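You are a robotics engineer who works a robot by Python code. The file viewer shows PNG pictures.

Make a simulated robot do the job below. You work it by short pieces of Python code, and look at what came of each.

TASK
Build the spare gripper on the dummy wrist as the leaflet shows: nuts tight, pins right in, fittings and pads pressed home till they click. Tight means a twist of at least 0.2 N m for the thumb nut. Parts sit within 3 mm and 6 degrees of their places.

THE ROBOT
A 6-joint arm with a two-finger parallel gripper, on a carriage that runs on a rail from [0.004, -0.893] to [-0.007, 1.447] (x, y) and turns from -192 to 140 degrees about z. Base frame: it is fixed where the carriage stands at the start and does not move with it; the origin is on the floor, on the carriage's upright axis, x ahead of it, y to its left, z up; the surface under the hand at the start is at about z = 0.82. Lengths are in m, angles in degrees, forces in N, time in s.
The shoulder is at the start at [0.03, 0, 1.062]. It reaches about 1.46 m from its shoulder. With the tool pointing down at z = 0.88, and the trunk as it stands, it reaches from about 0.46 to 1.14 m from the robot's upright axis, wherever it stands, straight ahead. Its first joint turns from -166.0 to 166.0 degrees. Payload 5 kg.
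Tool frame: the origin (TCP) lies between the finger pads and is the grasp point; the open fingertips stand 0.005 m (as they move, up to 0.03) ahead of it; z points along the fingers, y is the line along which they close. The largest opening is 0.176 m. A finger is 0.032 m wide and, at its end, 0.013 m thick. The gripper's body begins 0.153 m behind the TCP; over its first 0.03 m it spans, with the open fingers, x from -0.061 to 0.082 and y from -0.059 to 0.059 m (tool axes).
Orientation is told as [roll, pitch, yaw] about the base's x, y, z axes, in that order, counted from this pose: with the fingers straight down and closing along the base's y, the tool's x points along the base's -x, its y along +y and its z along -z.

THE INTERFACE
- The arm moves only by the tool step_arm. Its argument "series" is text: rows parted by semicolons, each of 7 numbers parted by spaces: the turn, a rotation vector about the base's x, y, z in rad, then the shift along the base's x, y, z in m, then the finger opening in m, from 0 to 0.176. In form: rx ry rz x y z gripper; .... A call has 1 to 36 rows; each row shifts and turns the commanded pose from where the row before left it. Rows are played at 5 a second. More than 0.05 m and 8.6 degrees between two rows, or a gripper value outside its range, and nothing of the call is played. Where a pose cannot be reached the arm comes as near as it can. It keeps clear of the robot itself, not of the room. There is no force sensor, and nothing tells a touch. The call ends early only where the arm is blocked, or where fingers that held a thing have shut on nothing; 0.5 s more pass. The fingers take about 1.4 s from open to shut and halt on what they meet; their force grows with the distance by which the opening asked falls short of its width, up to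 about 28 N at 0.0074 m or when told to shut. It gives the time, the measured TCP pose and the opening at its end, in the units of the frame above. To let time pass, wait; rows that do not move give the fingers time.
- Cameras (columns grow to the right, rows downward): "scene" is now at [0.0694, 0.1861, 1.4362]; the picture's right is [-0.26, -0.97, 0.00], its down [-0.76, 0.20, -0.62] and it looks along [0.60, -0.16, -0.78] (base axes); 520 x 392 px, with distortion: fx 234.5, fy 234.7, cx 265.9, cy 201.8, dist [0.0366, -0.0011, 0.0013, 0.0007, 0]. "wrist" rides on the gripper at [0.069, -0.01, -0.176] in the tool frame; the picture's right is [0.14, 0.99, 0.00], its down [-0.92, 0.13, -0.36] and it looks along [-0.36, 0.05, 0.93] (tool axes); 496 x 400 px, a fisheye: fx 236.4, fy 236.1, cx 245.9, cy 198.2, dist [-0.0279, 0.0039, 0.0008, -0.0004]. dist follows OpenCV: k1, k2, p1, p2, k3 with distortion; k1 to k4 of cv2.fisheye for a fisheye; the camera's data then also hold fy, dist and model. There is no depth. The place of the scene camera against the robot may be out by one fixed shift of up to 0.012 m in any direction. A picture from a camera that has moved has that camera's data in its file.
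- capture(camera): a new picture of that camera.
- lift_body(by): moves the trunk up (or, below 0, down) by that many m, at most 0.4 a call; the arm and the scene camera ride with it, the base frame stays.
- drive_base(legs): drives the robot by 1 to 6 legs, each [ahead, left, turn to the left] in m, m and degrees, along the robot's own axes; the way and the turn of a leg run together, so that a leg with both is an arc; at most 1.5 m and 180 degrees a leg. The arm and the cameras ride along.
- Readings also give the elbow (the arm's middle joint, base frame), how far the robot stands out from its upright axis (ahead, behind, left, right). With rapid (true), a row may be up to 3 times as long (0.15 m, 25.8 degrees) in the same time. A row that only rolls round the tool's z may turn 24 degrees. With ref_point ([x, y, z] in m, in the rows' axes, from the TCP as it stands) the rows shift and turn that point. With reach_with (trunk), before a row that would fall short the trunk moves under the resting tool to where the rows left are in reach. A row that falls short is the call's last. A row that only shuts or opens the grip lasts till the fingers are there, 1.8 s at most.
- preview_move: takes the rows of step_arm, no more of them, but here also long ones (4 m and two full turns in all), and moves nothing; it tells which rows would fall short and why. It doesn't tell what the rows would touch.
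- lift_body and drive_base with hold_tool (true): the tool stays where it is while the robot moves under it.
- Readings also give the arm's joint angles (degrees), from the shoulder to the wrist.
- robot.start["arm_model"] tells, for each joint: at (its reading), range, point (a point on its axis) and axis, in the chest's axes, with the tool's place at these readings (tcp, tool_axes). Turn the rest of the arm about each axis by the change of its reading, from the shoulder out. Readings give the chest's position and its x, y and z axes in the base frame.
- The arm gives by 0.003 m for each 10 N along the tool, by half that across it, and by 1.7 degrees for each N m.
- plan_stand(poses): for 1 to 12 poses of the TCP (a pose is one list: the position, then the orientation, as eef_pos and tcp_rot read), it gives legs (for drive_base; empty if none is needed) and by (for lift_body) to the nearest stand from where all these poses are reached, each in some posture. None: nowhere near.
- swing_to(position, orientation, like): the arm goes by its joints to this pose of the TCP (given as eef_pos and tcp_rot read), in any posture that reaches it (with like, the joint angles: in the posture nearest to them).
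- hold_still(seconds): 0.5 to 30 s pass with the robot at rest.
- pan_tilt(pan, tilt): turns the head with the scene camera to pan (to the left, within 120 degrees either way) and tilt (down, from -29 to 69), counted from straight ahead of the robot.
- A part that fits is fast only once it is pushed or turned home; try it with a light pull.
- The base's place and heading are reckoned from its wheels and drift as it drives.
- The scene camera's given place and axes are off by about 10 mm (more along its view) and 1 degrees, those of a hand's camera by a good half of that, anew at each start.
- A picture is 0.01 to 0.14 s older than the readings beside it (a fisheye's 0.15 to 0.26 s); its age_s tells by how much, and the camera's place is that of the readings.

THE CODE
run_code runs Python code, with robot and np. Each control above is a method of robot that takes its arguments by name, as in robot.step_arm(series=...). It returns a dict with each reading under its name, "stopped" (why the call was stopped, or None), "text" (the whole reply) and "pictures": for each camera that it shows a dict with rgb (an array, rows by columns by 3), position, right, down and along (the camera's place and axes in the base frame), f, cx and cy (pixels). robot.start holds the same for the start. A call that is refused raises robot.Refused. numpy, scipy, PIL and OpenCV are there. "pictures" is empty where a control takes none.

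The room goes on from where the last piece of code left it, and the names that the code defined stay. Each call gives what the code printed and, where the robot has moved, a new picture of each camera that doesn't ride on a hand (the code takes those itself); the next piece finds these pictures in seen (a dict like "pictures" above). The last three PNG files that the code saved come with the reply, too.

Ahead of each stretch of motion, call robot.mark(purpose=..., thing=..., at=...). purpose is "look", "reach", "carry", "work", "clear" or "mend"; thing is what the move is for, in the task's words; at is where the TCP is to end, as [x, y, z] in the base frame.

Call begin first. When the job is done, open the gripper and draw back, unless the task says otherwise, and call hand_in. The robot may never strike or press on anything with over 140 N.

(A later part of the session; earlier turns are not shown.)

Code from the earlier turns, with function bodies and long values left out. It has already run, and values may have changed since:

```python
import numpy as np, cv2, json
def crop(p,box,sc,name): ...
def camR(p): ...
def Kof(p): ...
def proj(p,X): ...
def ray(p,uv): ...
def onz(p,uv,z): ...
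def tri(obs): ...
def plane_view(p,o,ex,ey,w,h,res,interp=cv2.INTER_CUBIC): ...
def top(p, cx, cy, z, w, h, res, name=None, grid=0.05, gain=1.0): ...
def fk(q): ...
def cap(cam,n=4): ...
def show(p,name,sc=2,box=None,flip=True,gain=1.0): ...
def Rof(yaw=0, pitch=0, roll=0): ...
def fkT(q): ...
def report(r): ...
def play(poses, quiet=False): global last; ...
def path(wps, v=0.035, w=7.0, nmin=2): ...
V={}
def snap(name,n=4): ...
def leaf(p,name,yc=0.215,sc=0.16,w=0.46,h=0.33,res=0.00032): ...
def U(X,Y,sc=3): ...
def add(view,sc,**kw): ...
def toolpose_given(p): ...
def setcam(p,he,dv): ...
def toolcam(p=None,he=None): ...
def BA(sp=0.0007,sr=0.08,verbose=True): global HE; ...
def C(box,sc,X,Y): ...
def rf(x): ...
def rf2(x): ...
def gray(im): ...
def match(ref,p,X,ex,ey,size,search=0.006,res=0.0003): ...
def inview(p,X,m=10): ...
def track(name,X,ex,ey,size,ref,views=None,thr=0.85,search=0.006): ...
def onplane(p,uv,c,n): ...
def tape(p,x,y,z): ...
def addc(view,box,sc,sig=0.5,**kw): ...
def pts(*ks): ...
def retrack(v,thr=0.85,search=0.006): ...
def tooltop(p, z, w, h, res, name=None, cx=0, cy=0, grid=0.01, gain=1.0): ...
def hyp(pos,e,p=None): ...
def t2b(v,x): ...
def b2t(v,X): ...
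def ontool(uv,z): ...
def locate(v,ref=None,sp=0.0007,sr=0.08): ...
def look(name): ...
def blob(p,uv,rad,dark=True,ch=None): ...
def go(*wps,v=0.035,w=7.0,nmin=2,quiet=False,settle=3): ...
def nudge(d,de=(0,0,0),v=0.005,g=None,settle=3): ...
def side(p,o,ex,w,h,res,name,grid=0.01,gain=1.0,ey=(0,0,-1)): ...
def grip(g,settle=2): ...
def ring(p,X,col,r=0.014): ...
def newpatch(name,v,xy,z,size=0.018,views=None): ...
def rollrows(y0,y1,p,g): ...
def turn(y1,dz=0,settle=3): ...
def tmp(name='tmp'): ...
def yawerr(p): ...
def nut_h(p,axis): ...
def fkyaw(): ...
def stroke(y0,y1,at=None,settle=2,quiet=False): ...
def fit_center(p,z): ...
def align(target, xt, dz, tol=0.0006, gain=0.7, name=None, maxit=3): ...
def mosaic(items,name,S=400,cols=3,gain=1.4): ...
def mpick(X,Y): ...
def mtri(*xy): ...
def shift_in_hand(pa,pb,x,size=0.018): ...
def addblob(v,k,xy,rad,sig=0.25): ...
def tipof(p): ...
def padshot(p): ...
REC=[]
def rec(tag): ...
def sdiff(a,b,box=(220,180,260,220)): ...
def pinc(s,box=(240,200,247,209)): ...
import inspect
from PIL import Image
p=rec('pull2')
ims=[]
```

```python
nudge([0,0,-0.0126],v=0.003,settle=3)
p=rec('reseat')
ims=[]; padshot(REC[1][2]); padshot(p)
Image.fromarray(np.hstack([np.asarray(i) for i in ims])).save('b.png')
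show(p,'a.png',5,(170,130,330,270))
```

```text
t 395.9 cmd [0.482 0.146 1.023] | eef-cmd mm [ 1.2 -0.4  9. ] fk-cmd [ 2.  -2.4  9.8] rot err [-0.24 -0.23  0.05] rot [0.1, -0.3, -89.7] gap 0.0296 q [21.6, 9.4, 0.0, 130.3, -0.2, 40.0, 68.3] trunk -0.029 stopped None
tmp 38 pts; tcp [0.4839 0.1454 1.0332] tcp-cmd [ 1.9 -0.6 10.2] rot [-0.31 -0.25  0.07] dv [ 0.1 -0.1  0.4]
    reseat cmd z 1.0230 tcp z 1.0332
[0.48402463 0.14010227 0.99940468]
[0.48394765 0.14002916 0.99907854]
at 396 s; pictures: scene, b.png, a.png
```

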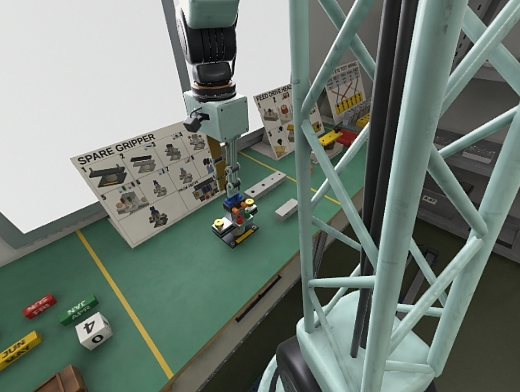

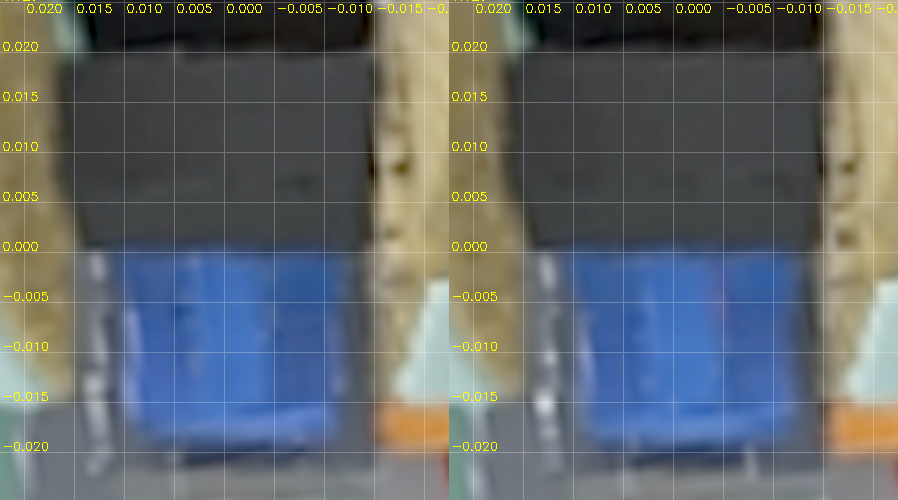

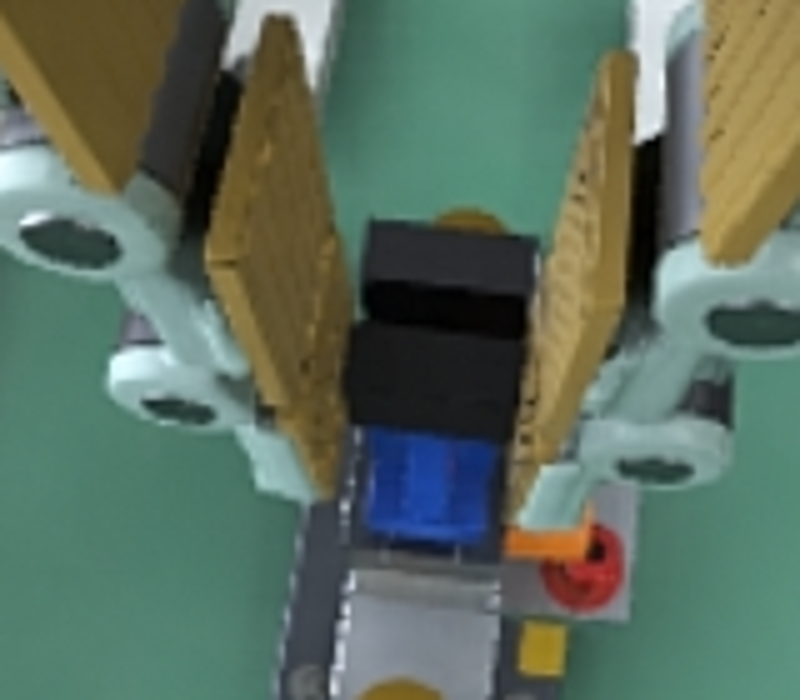

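```python
robot.mark(purpose='clear',thing='second pad',at=[0.40,0.08,1.15])
nudge([0,0,0.009],v=0.004,settle=0)
grip(0.044,1)
go(([0.482,0.146,1.075],None,None),([0.455,0.125,1.115],None,0.06),([0.40,0.08,1.15],None,0.085),settle=3)
look('w78')
show(V['w78'],'a.png',2)
s=cap('scene',8); show(s,'b.png',8,(190,150,290,260),flip=False)
top(V['w78'],0.484,0.13,1.0196,0.08,0.08,0.0001,'c.png',0.005,1.6)
```

```text
t 396.8 cmd [0.482 0.146 1.032] | eef-cmd mm [ 1.4 -1.7  0. ] fk-cmd [ 1.3 -2.8  1.1] rot err [-0.09 -0.39  0.03] rot [0.3, -0.1, -89.7] gap 0.0296 q [21.8, 9.3, 0.0, 130.4, 0.1, 39.9, 67.9] trunk -0.029 stopped None
t 397.8 cmd [0.482 0.146 1.032] | eef-cmd mm [ 1.7  0.2 -1.6] fk-cmd [ 0.9 -2.1 -0.6] rot err [-0.04 -0.09  0.1 ] rot [0.1, -0.2, -89.7] gap 0.044 q [21.7, 9.5, 0.0, 130.4, 0.0, 40.0, 68.0] trunk -0.029 stopped None
t 399.7 cmd [0.4  0.08 1.15] | eef-cmd mm [ 7.5  3.1 -2.4] fk-cmd [ 7.3  2.2 -3.2] rot err [ 0.15 -0.21  0.13] rot [0.3, 0.1, -89.6] gap 0.0844 q [32.8, -0.6, 0.0, 125.5, 0.3, 55.0, 56.7] trunk -0.029 stopped None
w78 37 pts; tcp [0.4082 0.0838 1.1473] tcp-cmd [ 8.2  3.8 -2.7] rot [ 0.36 -0.8   0.15] dv [0.4 1.9 0.7]
at 400 s; pictures: scene, a.png, b.png, c.png
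```

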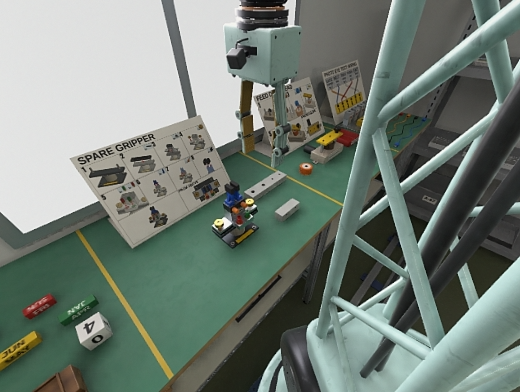

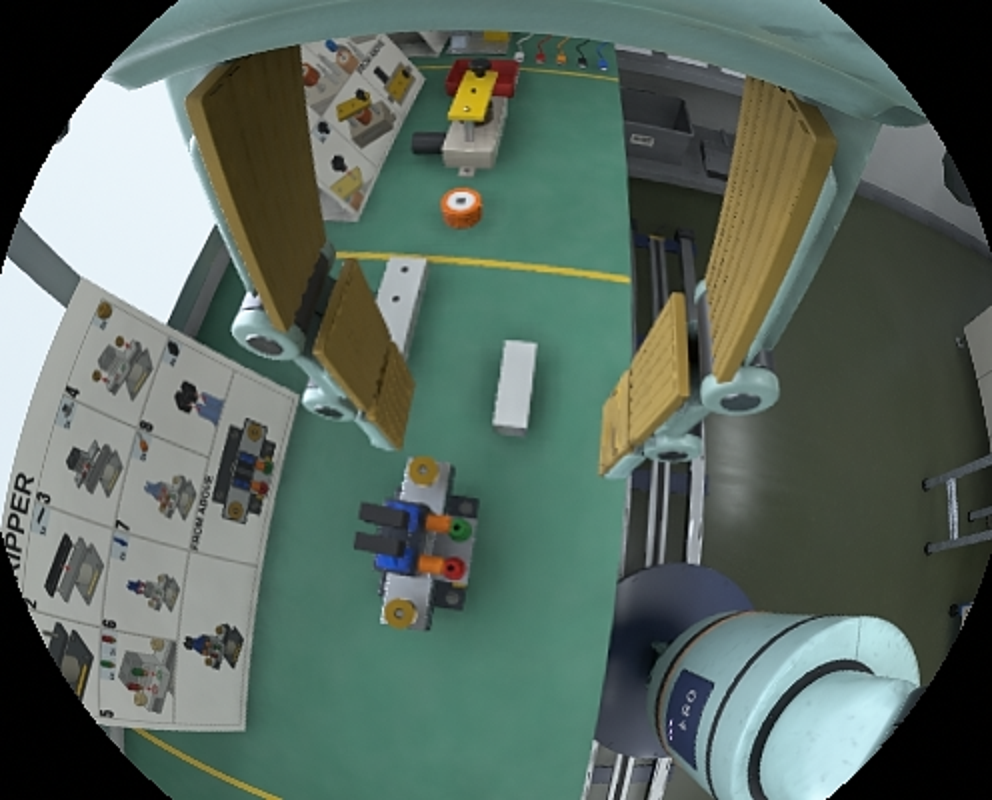

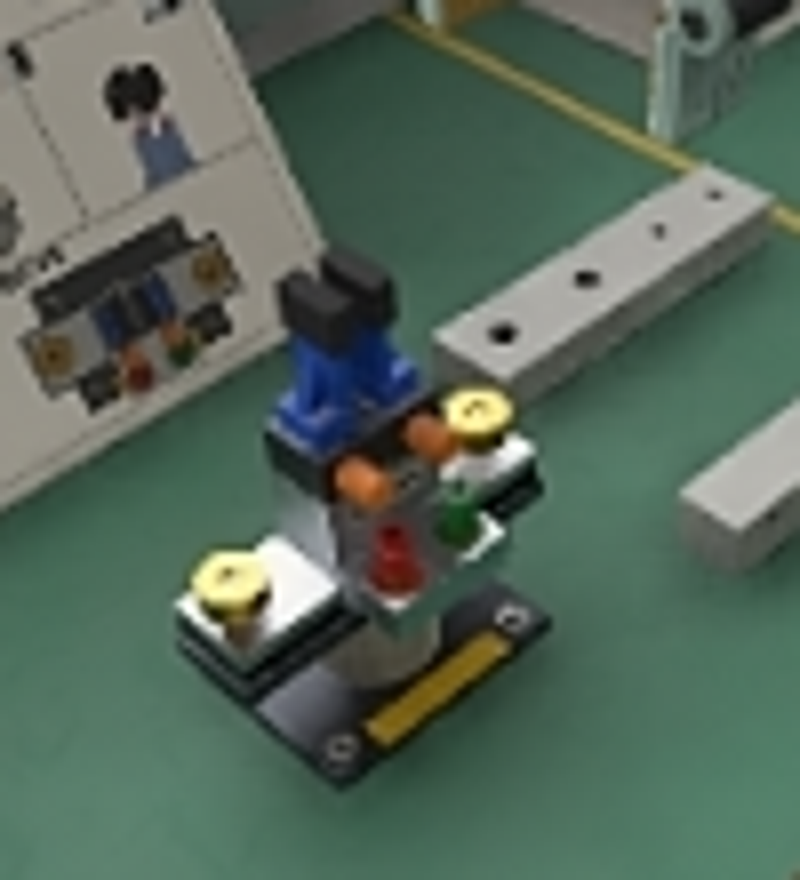

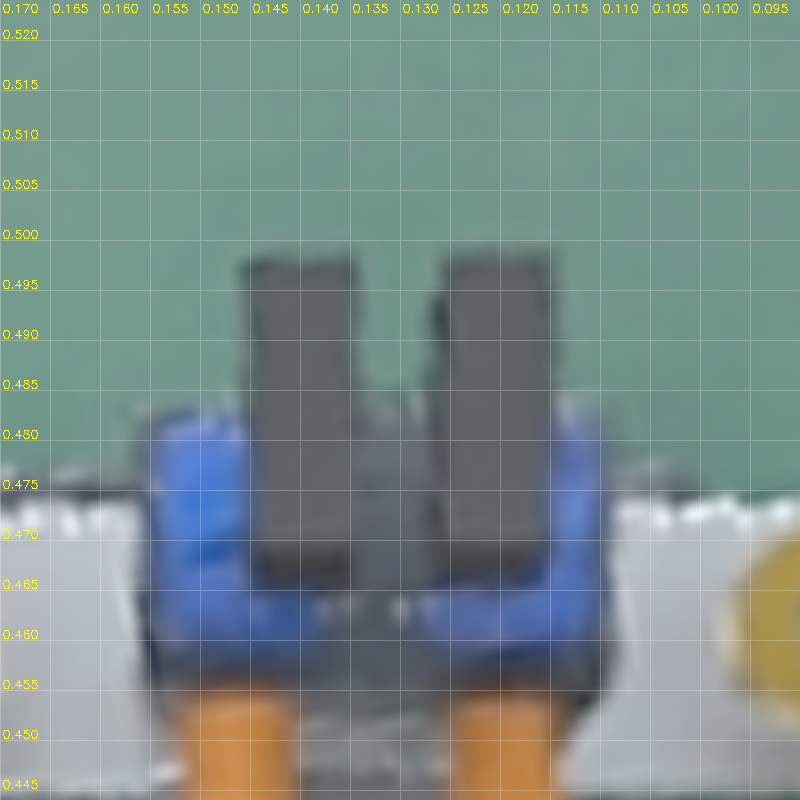

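```python
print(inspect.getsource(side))
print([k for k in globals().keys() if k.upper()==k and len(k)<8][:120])
s=cap('scene',16)
top(s,0.484,0.13,1.0196,0.08,0.08,0.0001,'b.png',0.005,1.8)
top(V['w78'],0.47,0.13,0.96,0.10,0.10,0.00012,'a.png',0.005,1.4)
show(s,'c.png',5,(60,105,280,260),flip=False)
```

```text
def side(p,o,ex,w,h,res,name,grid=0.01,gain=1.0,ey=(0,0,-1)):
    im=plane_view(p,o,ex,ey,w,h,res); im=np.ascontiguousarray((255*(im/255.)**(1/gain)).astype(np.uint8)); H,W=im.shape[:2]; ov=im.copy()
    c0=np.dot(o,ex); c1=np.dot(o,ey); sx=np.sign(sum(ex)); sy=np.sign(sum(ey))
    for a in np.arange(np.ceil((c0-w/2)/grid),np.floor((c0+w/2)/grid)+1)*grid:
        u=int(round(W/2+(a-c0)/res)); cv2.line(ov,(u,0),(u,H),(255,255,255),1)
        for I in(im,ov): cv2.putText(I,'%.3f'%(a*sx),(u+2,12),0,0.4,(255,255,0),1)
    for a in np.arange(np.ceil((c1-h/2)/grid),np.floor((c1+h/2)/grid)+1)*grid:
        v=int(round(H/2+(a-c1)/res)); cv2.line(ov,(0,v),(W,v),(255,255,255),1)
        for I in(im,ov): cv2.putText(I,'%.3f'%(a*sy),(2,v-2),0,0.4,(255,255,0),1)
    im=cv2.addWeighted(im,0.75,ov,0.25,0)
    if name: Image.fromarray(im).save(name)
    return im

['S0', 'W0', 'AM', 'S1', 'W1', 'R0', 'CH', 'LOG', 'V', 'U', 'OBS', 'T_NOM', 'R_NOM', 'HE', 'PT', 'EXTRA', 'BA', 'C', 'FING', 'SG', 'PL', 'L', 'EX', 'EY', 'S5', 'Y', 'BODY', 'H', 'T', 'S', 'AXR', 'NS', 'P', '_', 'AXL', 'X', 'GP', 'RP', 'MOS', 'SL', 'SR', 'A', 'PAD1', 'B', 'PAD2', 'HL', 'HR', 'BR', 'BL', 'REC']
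at 400 s; pictures: b.png, a.png, c.png
```

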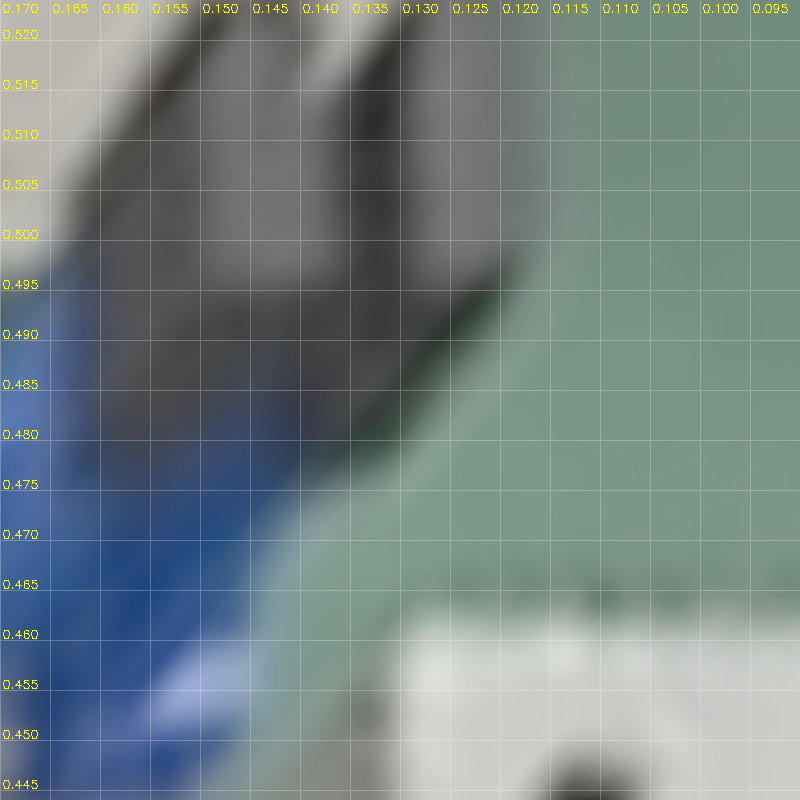

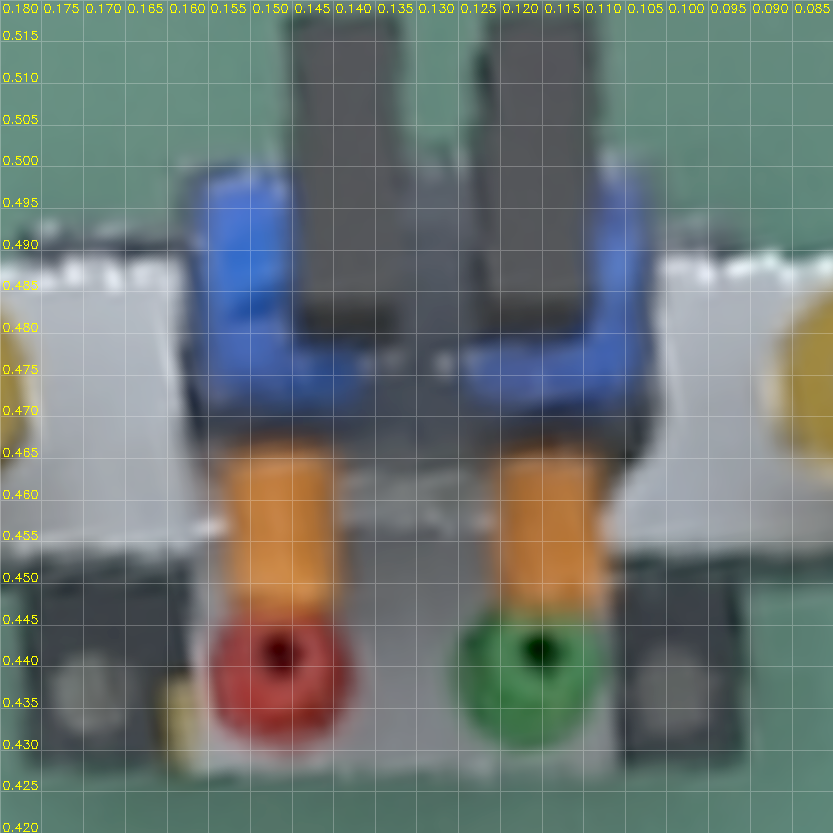

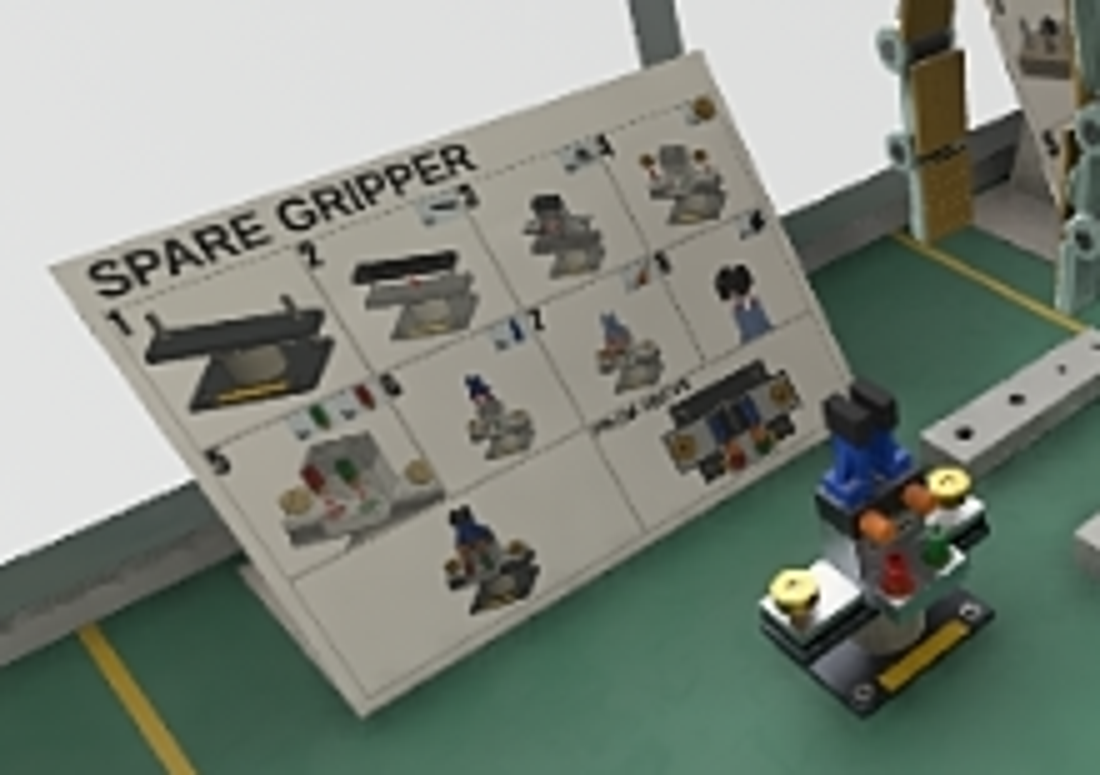

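Request:
hand_in()

```text
Handed in.
```

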